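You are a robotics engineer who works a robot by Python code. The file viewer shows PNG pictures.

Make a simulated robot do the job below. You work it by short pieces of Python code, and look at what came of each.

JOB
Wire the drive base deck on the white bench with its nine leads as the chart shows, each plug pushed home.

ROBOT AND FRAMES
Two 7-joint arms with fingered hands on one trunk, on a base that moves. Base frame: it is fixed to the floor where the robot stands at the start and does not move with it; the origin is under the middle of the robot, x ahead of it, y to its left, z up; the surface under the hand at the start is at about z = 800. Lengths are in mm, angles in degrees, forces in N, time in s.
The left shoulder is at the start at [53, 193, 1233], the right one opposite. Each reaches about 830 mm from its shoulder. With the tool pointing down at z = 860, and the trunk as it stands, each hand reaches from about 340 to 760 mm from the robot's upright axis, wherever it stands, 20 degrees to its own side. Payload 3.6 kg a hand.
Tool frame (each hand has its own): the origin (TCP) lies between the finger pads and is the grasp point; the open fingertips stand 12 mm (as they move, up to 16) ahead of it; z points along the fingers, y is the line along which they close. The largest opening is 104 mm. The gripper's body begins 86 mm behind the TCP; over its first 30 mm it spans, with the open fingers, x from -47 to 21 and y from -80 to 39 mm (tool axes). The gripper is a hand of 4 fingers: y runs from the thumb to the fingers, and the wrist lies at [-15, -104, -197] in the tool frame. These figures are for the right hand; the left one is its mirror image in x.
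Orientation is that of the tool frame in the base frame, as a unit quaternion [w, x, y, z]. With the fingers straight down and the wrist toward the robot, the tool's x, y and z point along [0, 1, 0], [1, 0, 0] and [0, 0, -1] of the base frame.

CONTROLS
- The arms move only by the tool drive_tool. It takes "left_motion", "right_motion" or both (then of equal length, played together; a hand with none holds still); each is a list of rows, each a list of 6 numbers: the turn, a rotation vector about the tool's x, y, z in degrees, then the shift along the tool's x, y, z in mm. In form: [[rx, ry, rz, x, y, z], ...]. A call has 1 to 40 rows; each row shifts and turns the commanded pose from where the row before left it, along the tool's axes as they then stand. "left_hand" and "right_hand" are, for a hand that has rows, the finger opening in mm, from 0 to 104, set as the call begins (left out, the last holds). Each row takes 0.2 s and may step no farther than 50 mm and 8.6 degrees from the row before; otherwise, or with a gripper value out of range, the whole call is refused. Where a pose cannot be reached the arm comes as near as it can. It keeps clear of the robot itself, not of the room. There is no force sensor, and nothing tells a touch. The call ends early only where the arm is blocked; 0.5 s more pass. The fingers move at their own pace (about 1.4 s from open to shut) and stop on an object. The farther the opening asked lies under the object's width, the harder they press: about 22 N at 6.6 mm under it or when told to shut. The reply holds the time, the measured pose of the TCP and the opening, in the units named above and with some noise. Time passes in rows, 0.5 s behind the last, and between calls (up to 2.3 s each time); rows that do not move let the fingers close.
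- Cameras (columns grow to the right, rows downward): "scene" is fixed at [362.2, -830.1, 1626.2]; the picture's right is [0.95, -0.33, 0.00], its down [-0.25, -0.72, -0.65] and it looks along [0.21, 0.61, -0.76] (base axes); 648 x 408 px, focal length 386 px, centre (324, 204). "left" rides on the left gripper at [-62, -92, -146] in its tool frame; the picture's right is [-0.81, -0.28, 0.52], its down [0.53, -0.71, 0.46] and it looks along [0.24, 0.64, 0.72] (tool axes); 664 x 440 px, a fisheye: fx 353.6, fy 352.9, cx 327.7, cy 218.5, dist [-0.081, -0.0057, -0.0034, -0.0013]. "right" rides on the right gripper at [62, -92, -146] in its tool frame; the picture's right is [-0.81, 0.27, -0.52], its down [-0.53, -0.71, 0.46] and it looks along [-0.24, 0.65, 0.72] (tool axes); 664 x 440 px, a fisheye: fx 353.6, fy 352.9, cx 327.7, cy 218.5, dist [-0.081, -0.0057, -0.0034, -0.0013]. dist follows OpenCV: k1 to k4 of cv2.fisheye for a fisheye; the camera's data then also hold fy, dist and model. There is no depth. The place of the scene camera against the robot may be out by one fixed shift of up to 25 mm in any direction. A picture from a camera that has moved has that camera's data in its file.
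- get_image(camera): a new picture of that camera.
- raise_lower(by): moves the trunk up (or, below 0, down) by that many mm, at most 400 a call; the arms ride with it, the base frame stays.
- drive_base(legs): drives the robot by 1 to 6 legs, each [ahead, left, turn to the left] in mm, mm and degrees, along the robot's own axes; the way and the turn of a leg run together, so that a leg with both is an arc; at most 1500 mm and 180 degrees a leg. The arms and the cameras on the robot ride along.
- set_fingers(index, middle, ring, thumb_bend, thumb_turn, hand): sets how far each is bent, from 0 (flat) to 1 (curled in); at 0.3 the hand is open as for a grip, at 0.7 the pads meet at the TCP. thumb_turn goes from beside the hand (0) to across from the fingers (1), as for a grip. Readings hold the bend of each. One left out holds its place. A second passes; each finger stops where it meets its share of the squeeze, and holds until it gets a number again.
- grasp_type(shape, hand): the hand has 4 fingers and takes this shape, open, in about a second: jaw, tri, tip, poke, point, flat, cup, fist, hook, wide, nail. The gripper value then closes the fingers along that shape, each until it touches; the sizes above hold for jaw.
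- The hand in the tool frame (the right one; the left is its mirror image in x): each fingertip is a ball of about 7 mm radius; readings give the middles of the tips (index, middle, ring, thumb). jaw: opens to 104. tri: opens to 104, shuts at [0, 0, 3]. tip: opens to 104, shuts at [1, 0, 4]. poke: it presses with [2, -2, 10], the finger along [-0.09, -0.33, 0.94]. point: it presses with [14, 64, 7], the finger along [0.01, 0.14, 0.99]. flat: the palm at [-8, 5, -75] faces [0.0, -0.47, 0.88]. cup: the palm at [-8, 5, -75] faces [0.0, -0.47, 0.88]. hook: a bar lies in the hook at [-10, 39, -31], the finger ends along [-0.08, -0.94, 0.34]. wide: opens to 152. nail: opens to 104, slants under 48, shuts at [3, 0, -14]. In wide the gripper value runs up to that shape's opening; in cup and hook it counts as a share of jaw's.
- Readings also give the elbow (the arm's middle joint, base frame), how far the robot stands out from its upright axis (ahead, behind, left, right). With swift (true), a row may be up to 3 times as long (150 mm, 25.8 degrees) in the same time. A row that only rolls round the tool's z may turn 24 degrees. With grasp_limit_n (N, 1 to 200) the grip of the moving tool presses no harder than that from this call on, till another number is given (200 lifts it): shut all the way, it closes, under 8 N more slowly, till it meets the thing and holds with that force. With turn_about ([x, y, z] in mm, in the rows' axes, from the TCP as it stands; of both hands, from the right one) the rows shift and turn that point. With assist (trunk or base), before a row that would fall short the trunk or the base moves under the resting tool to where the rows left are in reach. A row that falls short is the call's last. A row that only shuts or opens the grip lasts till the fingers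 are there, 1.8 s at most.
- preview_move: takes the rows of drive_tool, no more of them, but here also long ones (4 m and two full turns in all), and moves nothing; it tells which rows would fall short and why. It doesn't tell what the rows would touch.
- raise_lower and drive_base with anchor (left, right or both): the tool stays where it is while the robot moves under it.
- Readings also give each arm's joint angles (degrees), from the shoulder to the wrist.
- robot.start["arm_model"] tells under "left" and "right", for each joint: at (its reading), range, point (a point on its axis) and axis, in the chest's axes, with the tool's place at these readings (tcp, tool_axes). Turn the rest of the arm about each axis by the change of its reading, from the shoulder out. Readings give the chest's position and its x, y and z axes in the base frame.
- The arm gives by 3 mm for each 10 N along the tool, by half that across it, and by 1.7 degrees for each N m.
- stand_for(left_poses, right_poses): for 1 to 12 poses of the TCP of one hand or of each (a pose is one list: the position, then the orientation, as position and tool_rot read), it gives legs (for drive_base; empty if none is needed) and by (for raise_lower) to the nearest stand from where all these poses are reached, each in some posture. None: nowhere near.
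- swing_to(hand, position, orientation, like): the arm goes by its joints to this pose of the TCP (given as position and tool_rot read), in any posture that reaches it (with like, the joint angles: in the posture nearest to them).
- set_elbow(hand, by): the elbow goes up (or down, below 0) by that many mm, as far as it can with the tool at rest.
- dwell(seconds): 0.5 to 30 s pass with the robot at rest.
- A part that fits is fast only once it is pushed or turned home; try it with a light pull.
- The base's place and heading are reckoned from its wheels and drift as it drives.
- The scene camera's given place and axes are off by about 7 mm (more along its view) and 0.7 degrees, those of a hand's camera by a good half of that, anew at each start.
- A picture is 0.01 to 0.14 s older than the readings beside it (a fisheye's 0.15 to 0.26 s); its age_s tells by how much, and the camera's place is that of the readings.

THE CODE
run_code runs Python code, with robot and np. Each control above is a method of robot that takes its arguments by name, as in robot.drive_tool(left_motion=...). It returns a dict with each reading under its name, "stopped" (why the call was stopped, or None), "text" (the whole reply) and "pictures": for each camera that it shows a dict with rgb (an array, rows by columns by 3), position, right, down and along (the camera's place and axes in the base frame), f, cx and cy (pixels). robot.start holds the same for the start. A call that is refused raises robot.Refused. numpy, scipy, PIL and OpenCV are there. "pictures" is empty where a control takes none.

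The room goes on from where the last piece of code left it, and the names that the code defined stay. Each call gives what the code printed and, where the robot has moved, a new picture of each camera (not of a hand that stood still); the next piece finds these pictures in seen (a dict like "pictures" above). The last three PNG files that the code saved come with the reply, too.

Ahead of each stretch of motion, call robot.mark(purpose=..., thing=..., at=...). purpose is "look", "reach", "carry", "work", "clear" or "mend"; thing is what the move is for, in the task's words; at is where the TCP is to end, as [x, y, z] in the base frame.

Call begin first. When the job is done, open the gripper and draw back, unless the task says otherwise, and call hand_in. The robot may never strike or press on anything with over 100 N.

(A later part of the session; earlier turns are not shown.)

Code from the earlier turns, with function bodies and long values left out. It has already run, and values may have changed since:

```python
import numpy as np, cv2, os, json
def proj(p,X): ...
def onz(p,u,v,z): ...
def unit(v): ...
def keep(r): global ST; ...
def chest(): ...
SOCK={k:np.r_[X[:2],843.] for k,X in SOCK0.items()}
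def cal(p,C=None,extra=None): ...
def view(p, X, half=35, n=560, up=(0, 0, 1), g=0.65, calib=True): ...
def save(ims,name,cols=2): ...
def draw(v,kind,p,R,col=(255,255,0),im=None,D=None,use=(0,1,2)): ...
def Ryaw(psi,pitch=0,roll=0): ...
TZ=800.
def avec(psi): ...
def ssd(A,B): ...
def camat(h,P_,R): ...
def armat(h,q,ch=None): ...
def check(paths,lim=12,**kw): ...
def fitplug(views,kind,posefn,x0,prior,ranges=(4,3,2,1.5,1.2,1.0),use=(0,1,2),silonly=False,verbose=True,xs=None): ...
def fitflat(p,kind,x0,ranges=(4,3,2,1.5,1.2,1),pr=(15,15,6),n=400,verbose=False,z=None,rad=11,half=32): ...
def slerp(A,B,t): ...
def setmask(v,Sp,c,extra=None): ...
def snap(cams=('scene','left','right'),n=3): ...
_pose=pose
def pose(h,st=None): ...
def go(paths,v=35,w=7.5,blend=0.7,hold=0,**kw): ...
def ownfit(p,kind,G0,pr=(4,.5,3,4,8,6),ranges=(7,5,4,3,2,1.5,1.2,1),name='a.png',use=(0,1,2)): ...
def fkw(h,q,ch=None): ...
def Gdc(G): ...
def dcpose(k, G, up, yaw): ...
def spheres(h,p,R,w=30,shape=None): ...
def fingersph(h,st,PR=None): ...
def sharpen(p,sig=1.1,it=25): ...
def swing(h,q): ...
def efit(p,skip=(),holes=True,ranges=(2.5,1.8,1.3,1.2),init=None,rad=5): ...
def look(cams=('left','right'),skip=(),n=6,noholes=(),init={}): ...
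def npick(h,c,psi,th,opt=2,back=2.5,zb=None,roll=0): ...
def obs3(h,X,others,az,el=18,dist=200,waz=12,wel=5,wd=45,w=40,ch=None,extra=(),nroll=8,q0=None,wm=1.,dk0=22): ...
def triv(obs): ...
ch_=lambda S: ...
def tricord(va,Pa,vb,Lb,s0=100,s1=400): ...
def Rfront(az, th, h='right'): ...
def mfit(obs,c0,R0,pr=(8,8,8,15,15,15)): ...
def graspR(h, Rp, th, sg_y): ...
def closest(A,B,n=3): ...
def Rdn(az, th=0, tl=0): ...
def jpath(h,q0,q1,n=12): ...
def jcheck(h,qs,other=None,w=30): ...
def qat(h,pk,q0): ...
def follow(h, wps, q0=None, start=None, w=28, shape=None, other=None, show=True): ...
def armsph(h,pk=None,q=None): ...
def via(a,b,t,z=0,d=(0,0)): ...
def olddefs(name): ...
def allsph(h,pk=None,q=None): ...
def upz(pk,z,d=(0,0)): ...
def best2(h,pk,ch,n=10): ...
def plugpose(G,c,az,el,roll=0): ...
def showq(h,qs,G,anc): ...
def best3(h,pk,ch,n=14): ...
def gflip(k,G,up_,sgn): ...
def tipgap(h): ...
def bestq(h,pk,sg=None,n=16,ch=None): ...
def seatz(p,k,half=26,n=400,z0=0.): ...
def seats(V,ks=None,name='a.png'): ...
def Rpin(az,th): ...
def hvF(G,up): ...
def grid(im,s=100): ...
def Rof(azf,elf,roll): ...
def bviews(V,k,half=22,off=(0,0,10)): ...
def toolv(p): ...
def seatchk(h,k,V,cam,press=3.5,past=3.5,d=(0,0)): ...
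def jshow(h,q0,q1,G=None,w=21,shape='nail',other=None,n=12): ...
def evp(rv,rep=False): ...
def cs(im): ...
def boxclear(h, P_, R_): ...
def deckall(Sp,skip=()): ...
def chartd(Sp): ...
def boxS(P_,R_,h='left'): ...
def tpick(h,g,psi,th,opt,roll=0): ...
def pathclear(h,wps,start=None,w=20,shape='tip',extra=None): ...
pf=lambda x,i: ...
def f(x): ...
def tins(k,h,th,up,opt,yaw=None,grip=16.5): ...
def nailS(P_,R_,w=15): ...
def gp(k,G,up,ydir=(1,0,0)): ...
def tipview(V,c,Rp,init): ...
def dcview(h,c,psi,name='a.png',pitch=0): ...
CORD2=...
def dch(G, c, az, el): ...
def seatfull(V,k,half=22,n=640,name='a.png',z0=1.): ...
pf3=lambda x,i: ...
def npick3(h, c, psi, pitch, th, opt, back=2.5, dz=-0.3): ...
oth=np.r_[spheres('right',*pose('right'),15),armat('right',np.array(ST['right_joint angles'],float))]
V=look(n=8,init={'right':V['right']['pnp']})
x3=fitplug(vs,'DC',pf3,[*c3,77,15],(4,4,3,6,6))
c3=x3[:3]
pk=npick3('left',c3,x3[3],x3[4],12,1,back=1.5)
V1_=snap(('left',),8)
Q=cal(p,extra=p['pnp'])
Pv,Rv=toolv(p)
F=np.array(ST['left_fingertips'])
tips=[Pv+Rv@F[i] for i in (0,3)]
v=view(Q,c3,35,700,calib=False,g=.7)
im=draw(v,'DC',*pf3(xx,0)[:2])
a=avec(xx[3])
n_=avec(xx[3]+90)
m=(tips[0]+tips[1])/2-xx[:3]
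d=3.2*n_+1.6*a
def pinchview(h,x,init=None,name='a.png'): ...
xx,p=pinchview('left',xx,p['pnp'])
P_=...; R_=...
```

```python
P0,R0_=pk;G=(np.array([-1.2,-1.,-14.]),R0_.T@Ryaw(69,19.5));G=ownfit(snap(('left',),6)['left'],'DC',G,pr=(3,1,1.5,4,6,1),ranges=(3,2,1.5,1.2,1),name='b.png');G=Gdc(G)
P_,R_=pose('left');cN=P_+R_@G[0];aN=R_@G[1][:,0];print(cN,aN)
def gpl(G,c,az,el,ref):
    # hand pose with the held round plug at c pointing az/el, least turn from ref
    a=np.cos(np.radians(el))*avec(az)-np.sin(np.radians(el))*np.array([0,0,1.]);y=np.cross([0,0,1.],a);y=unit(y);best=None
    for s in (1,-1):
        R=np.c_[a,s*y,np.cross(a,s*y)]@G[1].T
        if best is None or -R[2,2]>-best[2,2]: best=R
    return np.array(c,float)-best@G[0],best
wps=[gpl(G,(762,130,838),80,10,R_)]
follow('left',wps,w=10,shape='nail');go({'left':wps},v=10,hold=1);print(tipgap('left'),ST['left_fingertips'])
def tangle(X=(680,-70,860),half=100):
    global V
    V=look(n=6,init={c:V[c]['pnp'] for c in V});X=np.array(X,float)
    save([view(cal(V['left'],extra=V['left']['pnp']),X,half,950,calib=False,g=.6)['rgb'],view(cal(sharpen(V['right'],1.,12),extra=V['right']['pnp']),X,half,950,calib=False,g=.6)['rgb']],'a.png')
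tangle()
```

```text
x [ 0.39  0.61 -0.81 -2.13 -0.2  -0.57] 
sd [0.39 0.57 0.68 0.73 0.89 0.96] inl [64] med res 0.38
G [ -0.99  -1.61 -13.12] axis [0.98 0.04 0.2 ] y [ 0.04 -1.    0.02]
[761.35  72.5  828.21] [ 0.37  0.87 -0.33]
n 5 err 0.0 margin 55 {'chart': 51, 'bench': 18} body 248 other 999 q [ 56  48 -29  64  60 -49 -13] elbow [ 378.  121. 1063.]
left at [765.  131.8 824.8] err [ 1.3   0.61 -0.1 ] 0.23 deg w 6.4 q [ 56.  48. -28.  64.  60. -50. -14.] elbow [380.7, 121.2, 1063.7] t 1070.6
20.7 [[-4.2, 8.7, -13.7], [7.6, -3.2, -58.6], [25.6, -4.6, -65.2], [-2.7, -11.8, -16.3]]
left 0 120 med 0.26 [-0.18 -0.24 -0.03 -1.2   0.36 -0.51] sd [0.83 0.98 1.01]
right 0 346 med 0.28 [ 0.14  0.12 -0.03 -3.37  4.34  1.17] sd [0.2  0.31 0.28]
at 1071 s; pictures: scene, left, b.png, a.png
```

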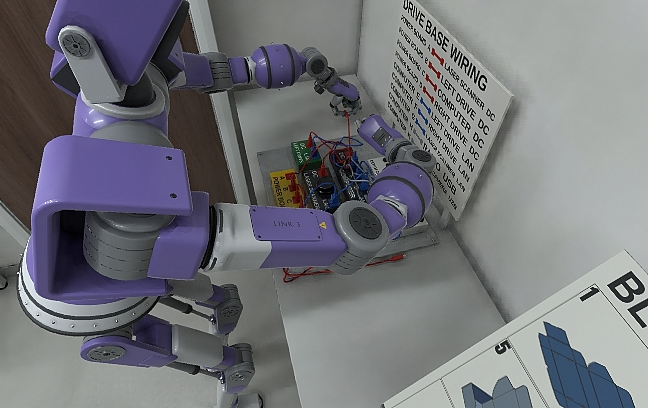

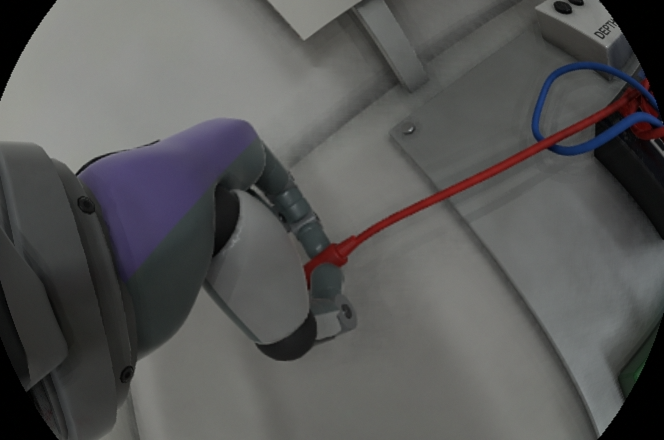

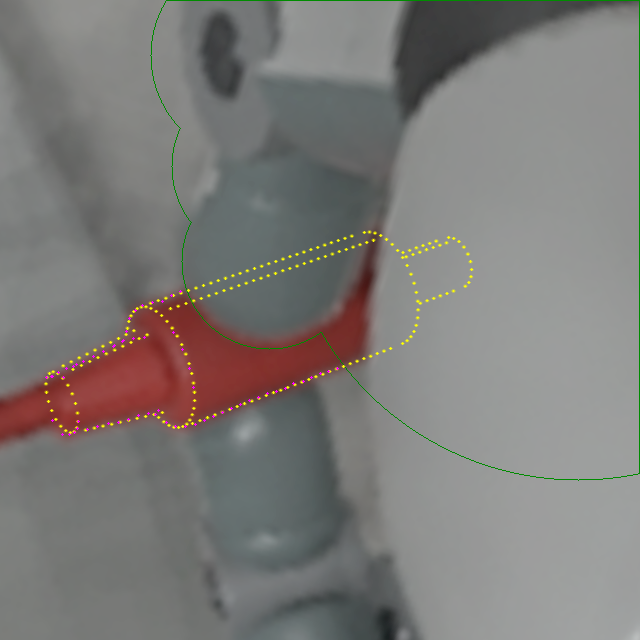

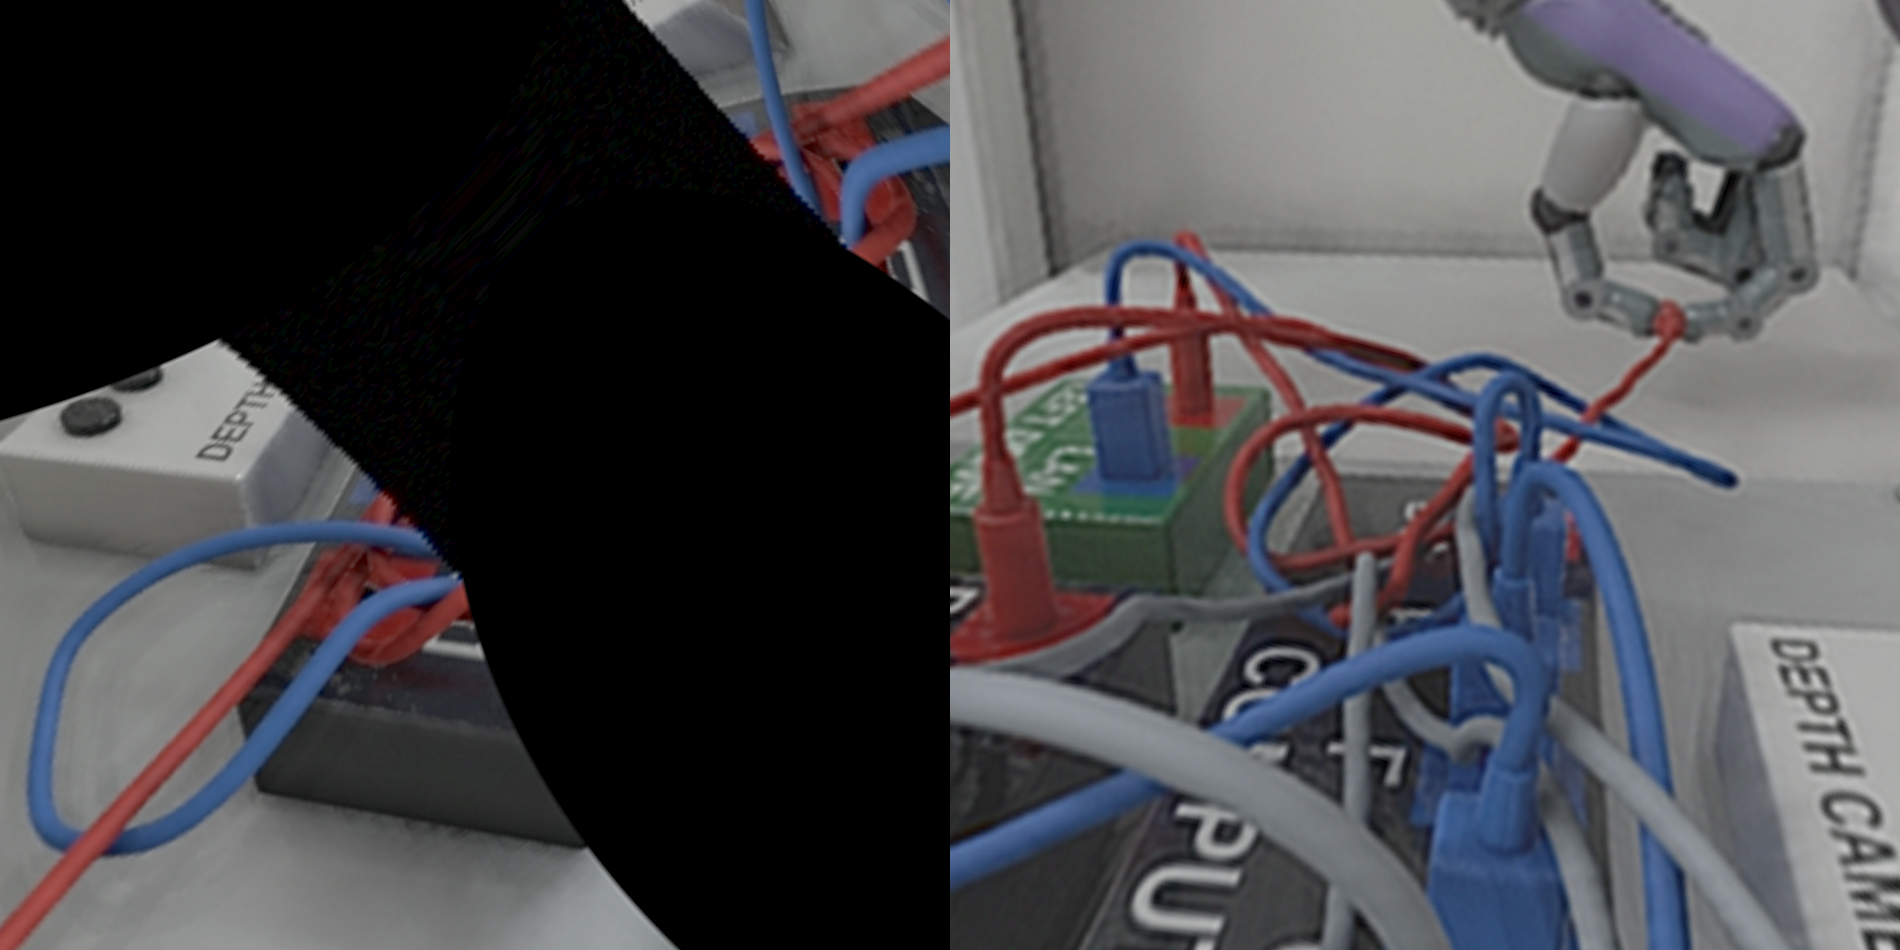

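```python
P_,R_=pose('left')
wps=[gpl(G,(735,160,845),95,5,R_),gpl(G,(670,170,845),120,4,R_),gpl(G,(605,165,835),145,5,R_),gpl(G,(565,145,820),160,6,R_)]
ql,E,mg,env=follow('left',wps,w=10,shape='nail',other=oth);print(pathclear('left',wps,w=10,shape='nail',extra=CORD2).round()[2:],camat('left',*wps[-1])['position'])
if E<1 and check({'left':wps},v=16,w=6): go({'left':wps},v=16,w=6,hold=1);print(tipgap('left'),ST['left_fingertips']);tangle()
```

```text
n 13 err 0.2 margin 18 {'door': 55, 'bench': 10, 'deck': 39} body 235 other 142 q [ 21  50 -14 107  12 -97  90] elbow [ 261.  134. 1026.]
[[89 89 89 87 86 84 83 81 78 75 73 72 70 69 67 65 63 61 59 57 55 51 47 44 41 39 39]
 [69 69 69 68 66 65 63 61 58 55 53 51 49 47 45 43 41 39 38 36 34 30 26 23 20 19 19]] [608.16  36.77 946.38]
left max err 0.1 q end [ 21.  50. -13. 107.  11. -97.  89.] elbow [ 260.  132. 1024.] wrist [ 536.   47. 1005.]
  clear {'left': 189, 'door': 56, 'back': 93, 'chart': 88, 'poster': 685, 'bench': 10, 'deck': 40} q6 max 97 worst elbow y 190
rows 17 between arms 143
left at [564.2 146.2 806.8] err [ 0.93 -0.99 -0.24] 0.62 deg w 6.7 q [ 21.  51. -14. 107.  12. -96.  90.] elbow [260.8, 135.4, 1025.0] t 1074.5
20.7 [[-4.2, 8.7, -13.7], [7.6, -3.2, -58.6], [25.6, -4.6, -65.2], [-2.7, -11.8, -16.3]]
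left 0 129 med 0.09 [ 0.03  0.02  0.05 -1.72  1.93 -0.94] sd [0.38 0.39 0.19]
right 0 351 med 0.36 [ 0.15  0.12  0.02 -3.18  4.08  1.2 ] sd [0.21 0.33 0.28]
at 1075 s; pictures: scene, left, a.png
```

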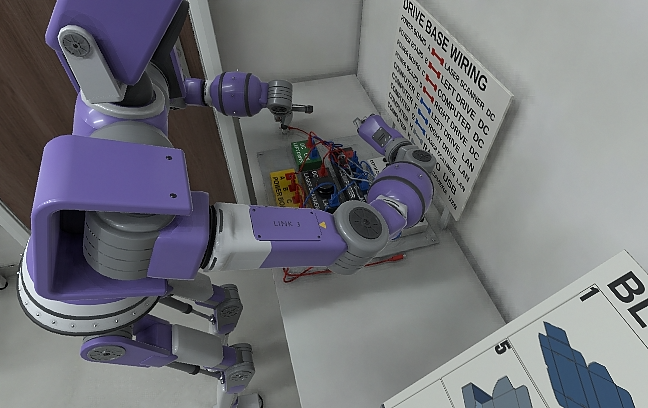

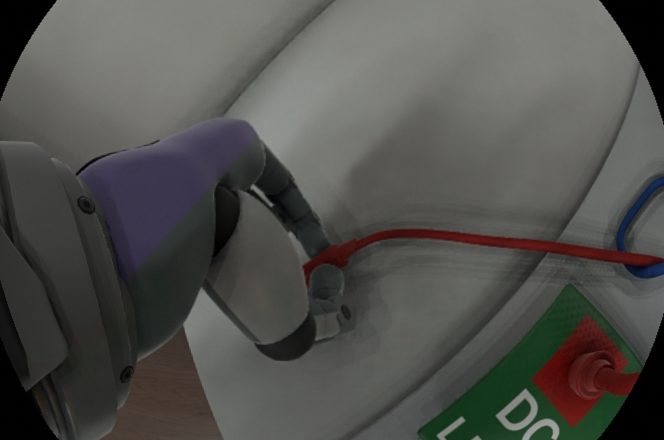

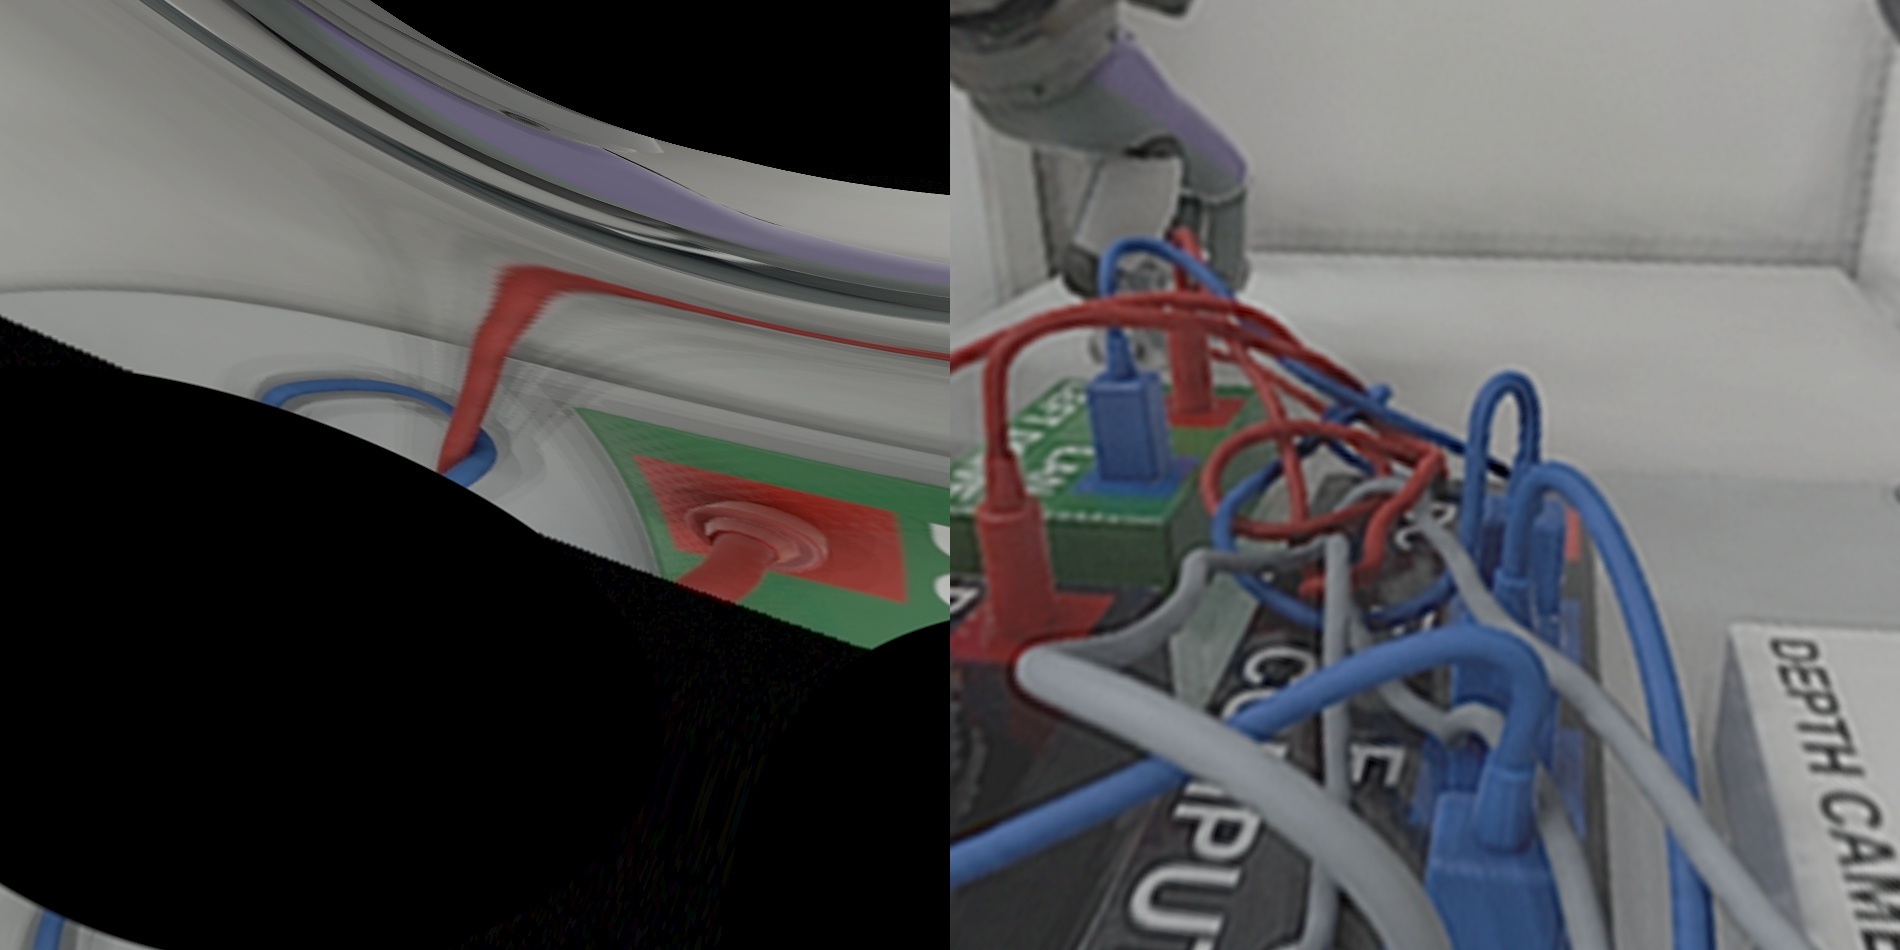

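```python
P_,R_=pose('left')
lay=gpl(G,(562,134,807.3),148,2,R_);print(lay[0],(nailS(*lay,21)[:3,2]).round(1))
go({'left':[lay]},v=8,w=5,hold=1)
robot.mark(purpose='clear',thing='red DC plug laid on the bench for a new grip',at=[565,150,870])
go({'left':[lay]},hold=3,left_hand=23)
up1=upz(lay,14);up2=upz(lay,60,(5,12))
go({'left':[up1,up2]},v=14,hold=1)
V=look(n=8,init={c:V[c]['pnp'] for c in V})
vv=view(V['left'],np.array([565,130,806.]),60,800,g=.7);save([grid(vv) if False else vv['rgb']],'a.png',1)
```

```text
[560.   136.97 794.53] [808.5 808.5 807.2]
left at [561.4 138.1 794.2] err [ 1.4   1.13 -0.33] 0.32 deg w 6.5 q [ 21.  52. -18. 108.  11. -92.  83.] elbow [258.2, 138.9, 1029.8] t 1076.3
left at [561.3 137.9 794.2] err [ 1.3   0.93 -0.33] 0.32 deg w 24.1 q [ 21.  52. -18. 108.  11. -92.  83.] elbow [258.2, 138.9, 1029.8] t 1078.7
left at [565.7 149.2 854.3] err [ 0.7   0.23 -0.23] 0.32 deg w 24.1 q [ 22.  58. -13. 114.  18. -98.  81.] elbow [262.1, 161.1, 1060.6] t 1080.5
left 0 122 med 0.08 [ 0.03  0.59  0.16 -0.66  1.52 -0.88] sd [1.23 0.54 0.18]
right 0 346 med 0.34 [ 0.04  0.11 -0.02 -3.39  4.32  1.66] sd [0.21 0.31 0.26]
at 1081 s; pictures: scene, left, a.png
```

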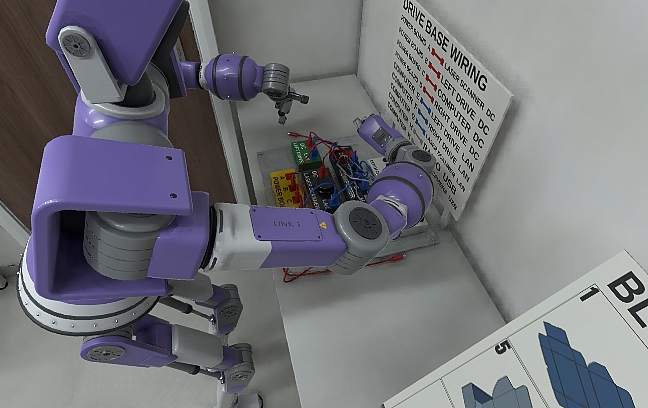

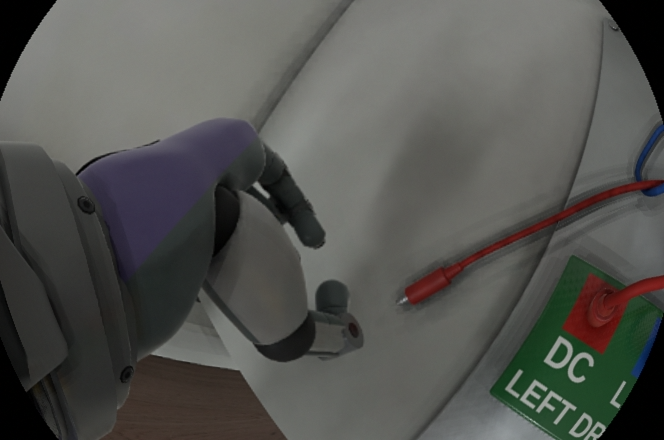

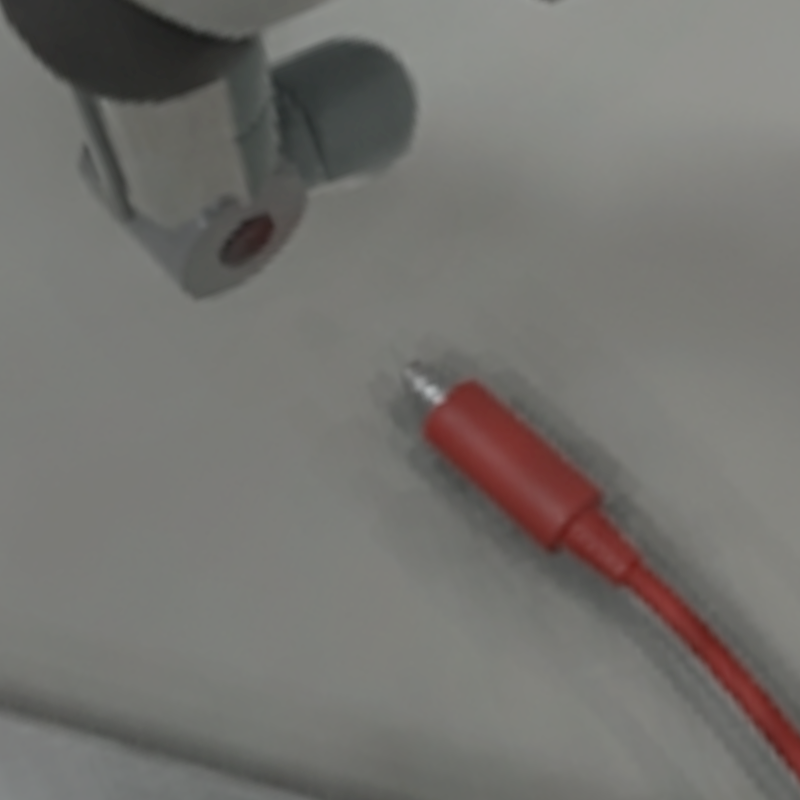

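```python
vv=view(V['left'],np.array([565,130,806.]),60,800,g=.7);c_=onz(vv,512,465,806);print(c_)
x,im,c4=fitflat(V['left'],'DC',(c_[0],c_[1],150),z=806,rad=0,pr=(5,5,15));print(x);save([im],'a.png',1)
pk=npick('left',c4,x[2],15,2,back=3,zb=TZ+5.3);qc=np.array(ST['left_joint angles'],float)
print(best3('left',pk,chest(),16),deckall(nailS(*pk,21)),deckall(boxS(*pk)),'cord',ssd(nailS(*pk,21),CORD2))
for qq in ([99,54,-111,59,-63,95,45],[70,55,-70,59,-70,90,60]):
    hv=upz(pk,70);qh=qat('left',hv,qq);jshow('left',qc,qh,other=oth);follow('left',[pk],q0=qh,start=hv,w=21,shape='nail')
```

```text
[583.44 122.78 806.  ]
[583.13 122.94 145.81]
s19 m19 c119 [94, 40, -128, 32, 142, -91, -139] e[471, 81, 1135] / s20 m20 c115 [88, 43, -104, 32, -57, 95, 44] e[460, 87, 1121] {'mod': (17, 12)} {} cord 31.55829196379125
q [  99.   52. -109.   51.  -56.   97.   54.] err 0.0 elbow [ 441.  128. 1175.]
[566. 150. 856.] low 860  {} body 261 other 138
[699. 119. 857.] low 851  {'bench': 49} body 261 other 97
[786.  50. 875.] low 859  {'chart': 42, 'deck': 48} body 262 other 82
[805. -29. 874.] low 855  {'chart': 28, 'deck': 18} body 263 other 73
[758. -61. 841.] low 831  {'bench': 29, 'deck': 4} body 265 other 46
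[674.  -5. 816.] low 816  {'bench': 15, 'deck': -8} body 265 other 98
[585. 121. 862.] low 866  {'deck': 42} body 264 other 189
n 4 err 0.2 margin 19 {'bench': -6, 'deck': 17} body 252 other 999 q [  89   42 -108   32  -54   95   44] elbow [ 461.   87. 1124.]
q [ 83.  53. -73.  51. -77. 107.  58.] err 0.0 elbow [ 424.  129. 1134.]
[566. 150. 856.] low 860  {} body 261 other 138
[709. 144. 882.] low 873  {} body 261 other 111
[801.  90. 924.] low 903  {'chart': 47} body 262 other 98
[822.  11. 929.] low 905  {'chart': 18, 'deck': 45} body 262 other 106
[776. -30. 882.] low 870  {'deck': 40} body 263 other 59
[686.  13. 835.] low 836  {'bench': 34, 'deck': 8} body 263 other 99
[585. 121. 862.] low 866  {'deck': 42} body 264 other 189
n 4 err 0.2 margin 9 {'bench': -6, 'deck': 17} body 252 other 999 q [ 79  43 -75  32 -80 102  47] elbow [ 448.   88. 1101.]
at 1081 s; pictures: a.png
```

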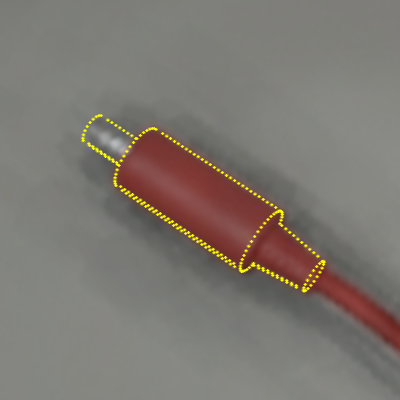

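```python
for qm in ([42,73,-39,85,-36,24,76],[48,74,-42,84,-42,36,72]):
    qm=np.array(qm,float);jshow('left',qc,qm,other=oth);pm=fkw('left',qm);print('cord',[round(ssd(spheres('left',*fkw('left',x),21,'nail'),CORD2)) for x in jpath('left',qc,qm,8)])
    wps=[(np.array([640,135,880.]),slerp(pm[1],pk[1],.6)),upz(pk,45,(0,3)),upz(pk,16)]
    follow('left',wps,q0=qm,start=pm,w=21,shape='nail',other=oth);print(pathclear('left',wps,start=pm,w=21,shape='nail',extra=CORD2).round().min(1))
```

```text
[566. 150. 856.] low 860  {} body 261 other 138
[645. 167. 875.] low 870  {} body 264 other 135
[709. 169. 904.] low 891  {} body 266 other 137
[752. 153. 930.] low 910  {} body 269 other 148
[768. 128. 941.] low 919  {} body 271 other 170
[758. 104. 931.] low 912  {} body 273 other 175
[722.  96. 904.] low 891  {} body 275 other 160
cord [59, 62, 65, 65, 64, 63, 69, 87, 88]
n 15 err 0.1 margin 9 {'door': 44, 'bench': 10, 'deck': 19} body 255 other 160 q [ 78  45 -69  38 -84 104  51] elbow [ 439.  100. 1104.]
[113 137  19  29]
[566. 150. 856.] low 860  {} body 261 other 138
[657. 166. 882.] low 877  {} body 264 other 132
[727. 162. 921.] low 906  {} body 267 other 133
[769. 138. 954.] low 932  {} body 269 other 145
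[780. 106. 964.] low 941  {} body 272 other 172
[759.  83. 949.] low 931  {} body 274 other 153
[710.  86. 916.] low 906  {} body 276 other 144
cord [59, 65, 70, 72, 71, 72, 81, 104, 78]
n 14 err 0.1 margin 9 {'door': 50, 'bench': 10, 'deck': 19} body 254 other 144 q [ 78  45 -69  38 -84 104  51] elbow [ 439.  100. 1104.]
[113 148  19  29]
at 1081 s; pictures: none, as the robot has not moved
```

```python
robot.mark(purpose='reach',thing='red DC plug of the laser scanner lead',at=pk[0].round().tolist())
swing('left',np.array([44,73,-42,85,-38,26,75.]));pm=pose('left')
wps=[(np.array([640,135,880.]),slerp(pm[1],pk[1],.6)),upz(pk,45,(0,3)),upz(pk,16)]
q,E,mg,env=follow('left',wps,w=21,shape='nail',other=oth)
if E<1 and check({'left':wps},v=25): go({'left':wps},v=25,left_hand=21,hold=1);W=dcview('left',c4,x[2])
```

```text
stopped None q [ 45.  73. -43.  85. -37.  26.  75.] pos [713.8, 88.5, 894.6] elbow [298.2, 192.0, 1141.0] t 1083.5
n 15 err 0.1 margin 9 {'door': 49, 'bench': 10, 'deck': 19} body 254 other 153 q [ 79  45 -71  37 -83 104  50] elbow [ 440.   97. 1105.]
left max err 0.1 q end [ 79.  45. -71.  37. -83. 104.  50.] elbow [ 440.   97. 1105.] wrist [698. 170. 995.]
  clear {'left': 112, 'door': 49, 'back': 155, 'chart': 126, 'poster': 672, 'bench': 10, 'deck': 19} q6 max 106 worst elbow y 196
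rows 15 between arms 153
left at [584.8 120.5 807.2] err [ 0.03 -0.35 -0.66] 0.42 deg w 20.5 q [ 78.  45. -70.  38. -82. 104.  50.] elbow [440.8, 97.4, 1105.2] t 1086.8
tips [array([575.4, 104.7, 820.1]), array([598.1, 134.5, 822.2])]
at 1087 s; pictures: scene, left, a.png
```

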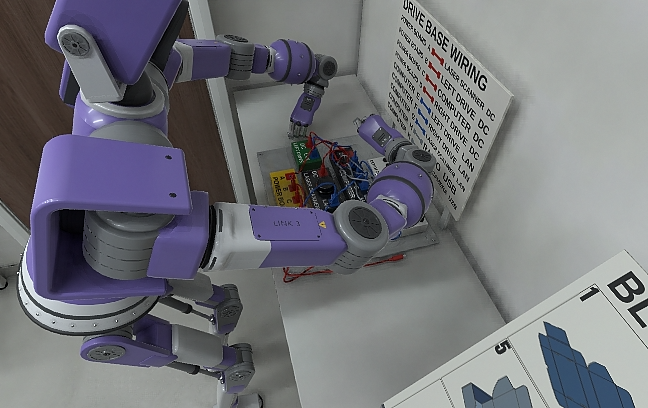

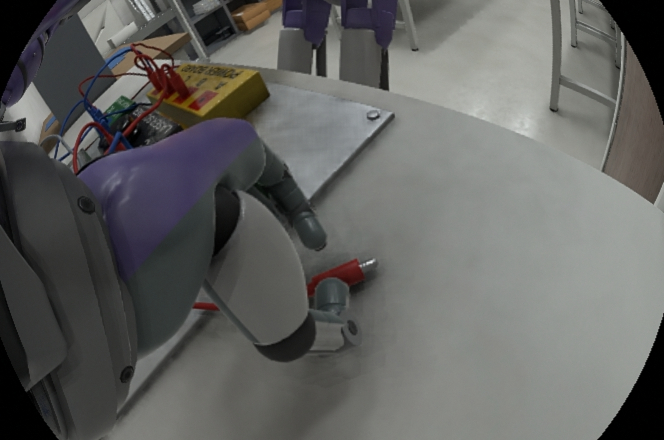

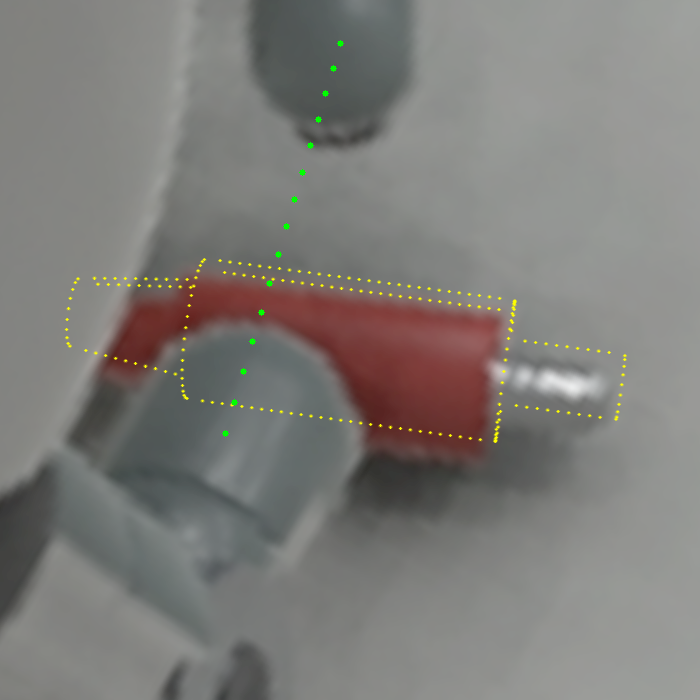

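```python
P_,R_=pose('left');d=0.9*avec(x[2])-0.8*avec(x[2]+90)
go({'left':[(P_+d+[0,0,-8],R_),(P_+d+[0,0,-15.5],R_)]},v=5,hold=1);W=dcview('left',c4,x[2])
```

```text
left at [585.1 120.9 793.3] err [ 0.62 -1.12  0.94] 0.51 deg w 20.7 q [ 78.  42. -71.  32. -83. 103.  46.] elbow [444.6, 88.4, 1096.5] t 1088.3
tips [array([575.5, 106.5, 805.8]), array([595.7, 136.4, 808.4])]
at 1088 s; pictures: scene, left, a.png
```

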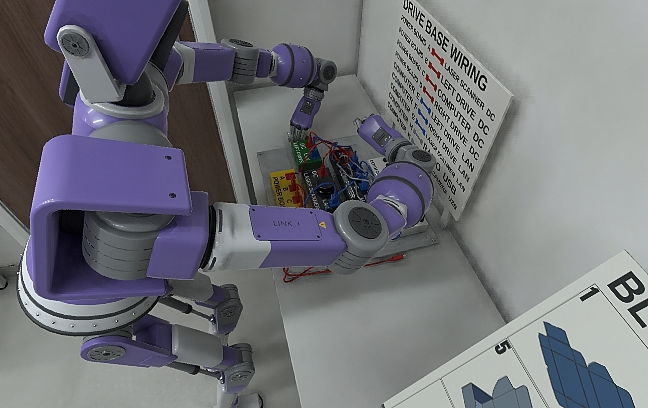

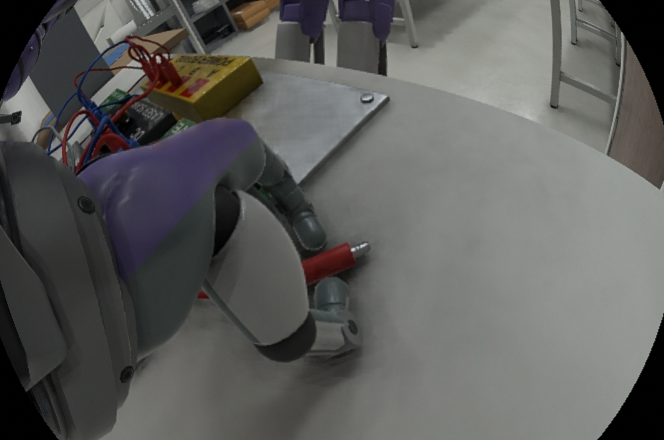

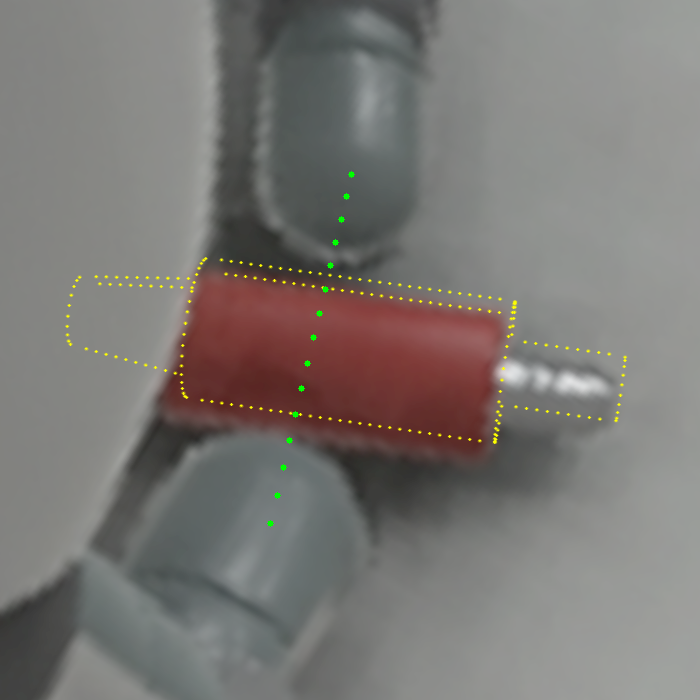

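```python
P_,R_=pose('left');go({'left':[(P_+[0,0,-1.2],R_)]},v=5,hold=1);P_,R_=pose('left')
go({'left':[(P_,R_)]},hold=3,left_hand=0,grasp_limit_n=200);print(tipgap('left'),ST['left_fingertips'])
if 18<tipgap('left')<25:
    robot.mark(purpose='carry',thing='red DC plug to POWER BOARD A',at=[527,-92,885])
    go({'left':[(P_+[0,0,8],R_),(P_+[0,0,25],R_)]},v=8,hold=1);print(tipgap('left'),ST['left_fingertips'])
    G0=(pk[1].T@(c4-pk[0]),pk[1].T@Ryaw(x[2]));G=ownfit(snap(('left',),6)['left'],'DC',G0,pr=(3,1,1.5,4,6,1),ranges=(3,2,1.5,1.2,1));G=Gdc(G)
```

```text
left at [585.2 121.4 793.1] err [ 0.72 -0.62  1.94] 0.22 deg w 21.2 q [ 79.  41. -71.  30. -84. 103.  46.] elbow [453.1, 79.8, 1096.8] t 1089.4
left at [585.1 120.4 792.4] err [ 0.62 -1.62  1.24] 0.28 deg w 5.6 q [ 78.  41. -71.  29. -84. 103.  46.] elbow [449.6, 79.1, 1096.5] t 1091.1
19.5 [[-3.9, 8.0, -13.9], [7.9, -3.3, -54.6], [24.0, -6.6, -62.2], [-3.0, -11.4, -15.9]]
left at [584.9 121.5 814.9] err [ 0.42 -0.52 -1.26] 0.28 deg w 5.2 q [ 79.  46. -70.  39. -82. 105.  51.] elbow [437.9, 103.0, 1108.8] t 1092.7
20.9 [[-3.9, 8.0, -13.9], [7.9, -2.3, -58.3], [24.7, -4.3, -66.6], [-2.4, -12.7, -16.2]]
x [-0.87 -2.17 -0.81 -1.22  1.07 -0.14] 
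sd [0.07 0.63 0.91 0.56 0.79 1.  ] inl [61] med res 0.37
G [ -5.05  -2.97 -12.44] axis [-0.96 -0.02  0.28] y [-0.02  1.    0.01]
at 1093 s; pictures: scene, left, a.png
```

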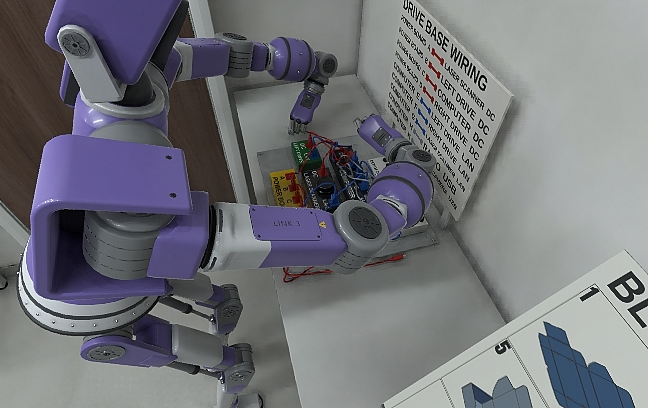

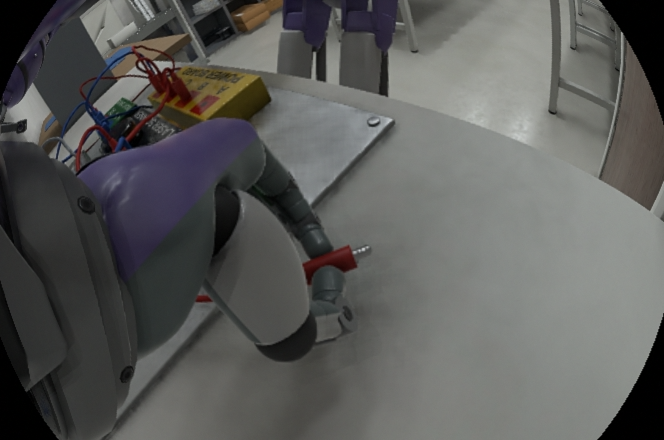

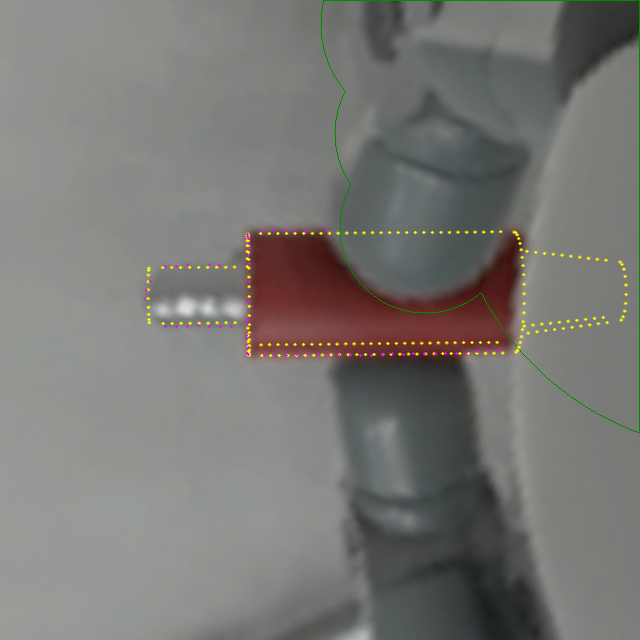

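```python
ins=dcpose('A',G,0-9.2,-135);hov=dcpose('A',G,14,-135)
wl=[dch(G,(598,105,915),140,-10),dch(G,(570,50,970),146,0),dch(G,(535,-25,965),146,30),dch(G,(517,-72,925),140,68),hov]
ql,E,mg,env=follow('left',wl,w=10,shape='nail',other=oth);print(pathclear('left',wl,w=10,shape='nail',extra=CORD2).round()[2:])
qi=qat('left',ins,ql);print(deckall(nailS(*ins,10)),camat('left',*ins)['position'])
L_=[np.r_[nailS(*ins,10),armat('left',qi)],np.r_[nailS(*hov,10),armat('left',ql)]]
for az in (-55,-25):
    J,qo,po=obs3('right',SOCK['A']+[0,0,8],L_,az,el=26,dist=200,waz=8,w=15)
```

```text
n 20 err 0.1 margin 2 {'bench': 23, 'deck': 21} body 256 other 127 q [ 58  78 -86 102  -4  53 -37] elbow [ 290.  197. 1156.]
[[21 21 21 22 29 30 28 30 36 44 56 68 77 81 80 78 77 77 77 79 82 82 79 77 74 72 71 69 64 59 54 48 43 37 31 27 24 22 22 22 22]
 [30 30 29 26 24 25 25 25 26 30 36 46 56 64 67 64 62 61 60 60 62 62 62 61 61 55 50 45 40 35 30 25 20 14 10  6  4  4  5  5  5]]
q [ 56.  75. -87.  97.  -3.  54. -40.] err 0.0 elbow [ 297.  191. 1141.]
{'mod': (7, 2), 'B': (18, 4)} [474.73  79.46 832.1 ]
J 68.4 az/el/d -41 61 202 uv [212.  94.] tcp [ 412. -139.  887.] cam [ 441.  -20. 1024.] q [  91.  -21. -100.   88.   75. -113.  141.] elbow [ 493. -350. 1124.] env 83 deck 34 other 31 body 103 turn 171
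J 62.0 az/el/d -23 54 187 uv [185. 116.] tcp [ 404. -116.  830.] cam [412. -42. 998.] q [  77.  -21. -107.   93. -129.  113.   -4.] elbow [ 459. -351. 1063.] env 31 deck 22 other 35 body 75 turn 179
J 59.8 az/el/d -20 50 210 uv [229. 110.] tcp [402. -73. 829.] cam [ 387.  -39. 1008.] q [  66.  -21. -105.   93. -152.  113.   -0.] elbow [ 422. -350. 1022.] env 26 deck 29 other 31 body 54 turn 178
J 17.4 az/el/d -4 30 209 uv [165. 194.] tcp [ 504. -139.  938.] cam [334. -72. 952.] q [  44.  -15.  -91.   98.  -54. -110.   21.] elbow [ 342. -377.  958.] env 98 deck 43 other 28 body 30 turn 99
J 17.5 az/el/d -5 30 213 uv [166. 200.] tcp [ 500. -136.  939.] cam [330. -70. 954.] q [  44.  -16.  -91.   98.  -54. -110.   21.] elbow [ 341. -374.  959.] env 99 deck 45 other 28 body 28 turn 99
J 37.0 az/el/d -14 47 217 uv [224. 127.] tcp [405. -73. 828.] cam [ 371.  -51. 1007.] q [  66.  -21. -110.   94. -158.  113.    6.] elbow [ 420. -351. 1020.] env 25 deck 29 other 34 body 44 turn 179
at 1093 s; pictures: none, as the robot has not moved
```

```python
res={}
for az in (45,120,150):
    print(az);res[az]=obs3('right',SOCK['A']+[0,0,8],L_,az,el=26,dist=200,waz=8,w=15)
q=np.array(ST['left_joint angles'],float)
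for w_ in wl: q=qat('left',w_,q)
```

```text
45
J 1.0 az/el/d 45 26 198 uv [166. 206.] tcp [ 546. -117.  934.] cam [ 389. -212.  934.] q [  77.   12. -106.  120.  -27.  -67.   31.] elbow [ 480. -527. 1043.] env 111 deck 33 other 35 body 78 turn 48
J 1.0 az/el/d 45 26 199 uv [156. 295.] tcp [533. -99. 939.] cam [ 389. -212.  934.] q [ 62.  19. -92. 118. -33. -43.  35.] elbow [ 426. -561.  996.] env 99 deck 24 other 34 body 98 turn 39
J 1.0 az/el/d 44 26 211 uv [129. 343.] tcp [507. -89. 968.] cam [ 379. -218.  940.] q [ 57.  20. -88. 121. -38. -33.  29.] elbow [ 403. -568.  981.] env 88 deck 50 other 34 body 86 turn 32
120
J 0.3 az/el/d 120 26 203 uv [ 98. 103.] tcp [640. -64. 947.] cam [ 604. -243.  936.] q [ 82.  11. -86.  72. -24.  33.  38.] elbow [ 502. -518. 1075.] env 110 deck 28 other 101 body 201 turn 1
J 0.3 az/el/d 120 26 202 uv [ 97. 104.] tcp [640. -64. 947.] cam [ 604. -243.  936.] q [ 82.  11. -86.  72. -24.  33.  39.] elbow [ 502. -517. 1075.] env 110 deck 28 other 101 body 201 turn 1
J 0.4 az/el/d 120 26 202 uv [ 83. 137.] tcp [633. -62. 950.] cam [ 604. -243.  936.] q [ 81.   9. -85.  69. -21.  39.  40.] elbow [ 501. -511. 1072.] env 110 deck 28 other 100 body 198 turn 7
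150
J 1.2 az/el/d 149 26 210 uv [161.  94.] tcp [563. -43. 975.] cam [ 675. -184.  940.] q [ 86.  -8. -83.  43. -32.  84.   0.] elbow [ 507. -416. 1098.] env 90 deck 21 other 58 body 161 turn 57
J 1.2 az/el/d 147 26 203 uv [189.  80.] tcp [580. -23. 949.] cam [ 667. -184.  937.] q [ 87.  -8. -87.  45. -33.  72.  10.] elbow [ 508. -416. 1101.] env 101 deck 22 other 47 body 160 turn 47
J 1.2 az/el/d 149 27 202 uv [145.  80.] tcp [559. -37. 983.] cam [ 668. -177.  939.] q [ 85.  -8. -82.  44. -31.  83.   0.] elbow [ 505. -416. 1094.] env 95 deck 22 other 59 body 161 turn 56
q [ 96.  46. -92.  47. -73. 113.  62.] err 0.3 elbow [ 463.   99. 1161.]
q [ 98.  61. -85.  79. -63. 104.  82.] err 0.1 elbow [ 405.  157. 1188.]
q [ 89.  80. -79. 111. -58.  72.  74.] err 0.2 elbow [ 314.  199. 1202.]
q [ 74.  88. -88. 118. -30.  42.  11.] err 0.0 elbow [ 265.  209. 1208.]
q [ 63.  78. -92. 102.  -2.  53. -39.] err 0.1 elbow [ 294.  197. 1160.]
at 1093 s; pictures: none, as the robot has not moved
```

```python
ins=dcpose('A',G,0-9.2,-143);hov=dcpose('A',G,14,-143)
wl=[dch(G,(585,108,895),143,6),dch(G,(565,55,965),146,10),dch(G,(535,-22,962),143,35),dch(G,(517,-72,922),135,70),hov]
ql,E,mg,env=follow('left',wl,w=10,shape='nail',other=oth);qi=qat('left',ins,ql);print(deckall(nailS(*ins,10)),deckall(boxS(*ins)),camat('left',*ins)['position'])
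cordA=np.array([[514,-85,z,5] for z in range(880,930,10)]+[[514+t*170,-85+t*30,935-70*t*t,5] for t in np.linspace(0,1,12)],float)
L_=[np.r_[nailS(*ins,10),armat('left',qi)],np.r_[nailS(*hov,10),armat('left',ql)],nailS(*wl[3],10),nailS(*wl[2],10),cordA]
J,qo,po=obs3('right',SOCK['A']+[0,0,8],L_,54,el=25,dist=205,waz=5,w=15)
cur=pose('right');wr=[via(cur,po,.5,25,(0,-15)),po]
follow('right',wr,w=15,shape='nail');print(pathclear('right',wr,w=15,shape='nail',extra=CORD2).round())
```

```text
n 18 err 0.1 margin 9 {'door': 52, 'bench': 23, 'deck': 21} body 257 other 142 q [ 43  74 -64  97 -18  62 -26] elbow [ 286.  190. 1131.]
q [ 42.  71. -64.  92. -19.  63. -28.] err 0.0 elbow [ 290.  184. 1115.]
{'mod': (8, 0)} {} [498.02  83.32 832.1 ]
J 1.7 az/el/d 54 25 243 uv [140. 273.] tcp [ 529. -152.  956.] cam [ 383. -263.  950.] q [ 52.  30. -82. 127. -33. -34.  37.] elbow [ 378. -618.  986.] env 51 deck 37 other 34 body 96 turn 41
J 1.9 az/el/d 55 24 222 uv [ 74. 173.] tcp [402. -69. 967.] cam [ 397. -250.  938.] q [  91.    2. -130.  126.  -41.  -55.  -20.] elbow [ 516. -478. 1099.] env 113 deck 91 other 34 body 34 turn 78
J 1.5 az/el/d 54 25 237 uv [147. 247.] tcp [ 538. -154.  945.] cam [ 388. -260.  947.] q [ 57.  29. -86. 126. -32. -39.  38.] elbow [ 397. -614.  996.] env 54 deck 30 other 34 body 98 turn 43
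n 8 err 0.1 margin 18 {'chart': 55, 'poster': 39, 'deck': 37} body 98 other 999 q [ 59  29 -88 126 -33 -40  41] elbow [ 404. -615. 1002.]
[[ 51  51  59  79 106 134 161 185 204 222 240 259 275 291 302 306 306]
 [ 64  64  70  86 107 129 152 174 197 220 243 267 290 313 328 333 333]
 [ 42  42  43  50  59  51  52  60  73  68  61  56  57  48  40  37  37]
 [ 35  35  36  44  43  38  38  41  46  46  46  42  36  33  30  29  29]]
at 1093 s; pictures: none, as the robot has not moved
```

```python
wl1=[wl[0],wl[1],dch(G,(550,15,968),145,20)]
if check({'left':wl1},v=20,w=6): go({'left':wl1},v=20,w=6,hold=1);print(tipgap('left'),ST['left_fingertips'])
V=look(n=6,init={'right':V['right']['pnp']});X=np.array([630,-30,900.])
save([view(cal(sharpen(V['right'],1.,12),extra=V['right']['pnp']),X,130,950,calib=False,g=.6)['rgb'],view(snap(('scene',),6)['scene'],X,130,950)['rgb']],'a.png')
Gn=ownfit(V['left'],'DC',G,pr=(3,1,1.5,4,6,1),ranges=(3,2,1.5,1.2,1),name='b.png')
```

```text
left max err 0.0 q end [ 75.  72. -59.  99. -64.  91.  78.] elbow [ 339.  187. 1171.] wrist [ 613.   96. 1153.]
  clear {'left': 168, 'door': 76, 'back': 155, 'chart': 150, 'poster': 676, 'bench': 21, 'deck': 21} q6 max 106 worst elbow y 191
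rows 13 between arms 139
left at [553.5   9.7 957.1] err [0.31 0.52 1.15] 0.42 deg w 5.3 q [ 75.  72. -58.  99. -64.  91.  78.] elbow [337.9, 188.4, 1169.1] t 1095.8
20.9 [[-3.9, 8.0, -13.9], [7.9, -2.3, -58.3], [24.7, -3.4, -64.6], [-2.4, -12.7, -16.2]]
left 0 511 med 0.29 [-0.02  0.03 -0.07 -1.84 -0.64 -0.9 ] sd [0.37 0.33 0.42]
right 0 356 med 0.38 [ 0.09  0.1  -0.03 -3.45  4.11  1.46] sd [0.22 0.33 0.3 ]
x [ 0.28 -0.53  0.72  1.61 -4.75 -0.01] 
sd [0.12 0.57 0.83 0.91 1.33 1.  ] inl [62] med res 0.53
G [ -5.51  -3.51 -13.06] axis [-0.98  0.01  0.2 ] y [ 0.01  1.   -0.  ]
at 1096 s; pictures: scene, left, a.png, b.png
```

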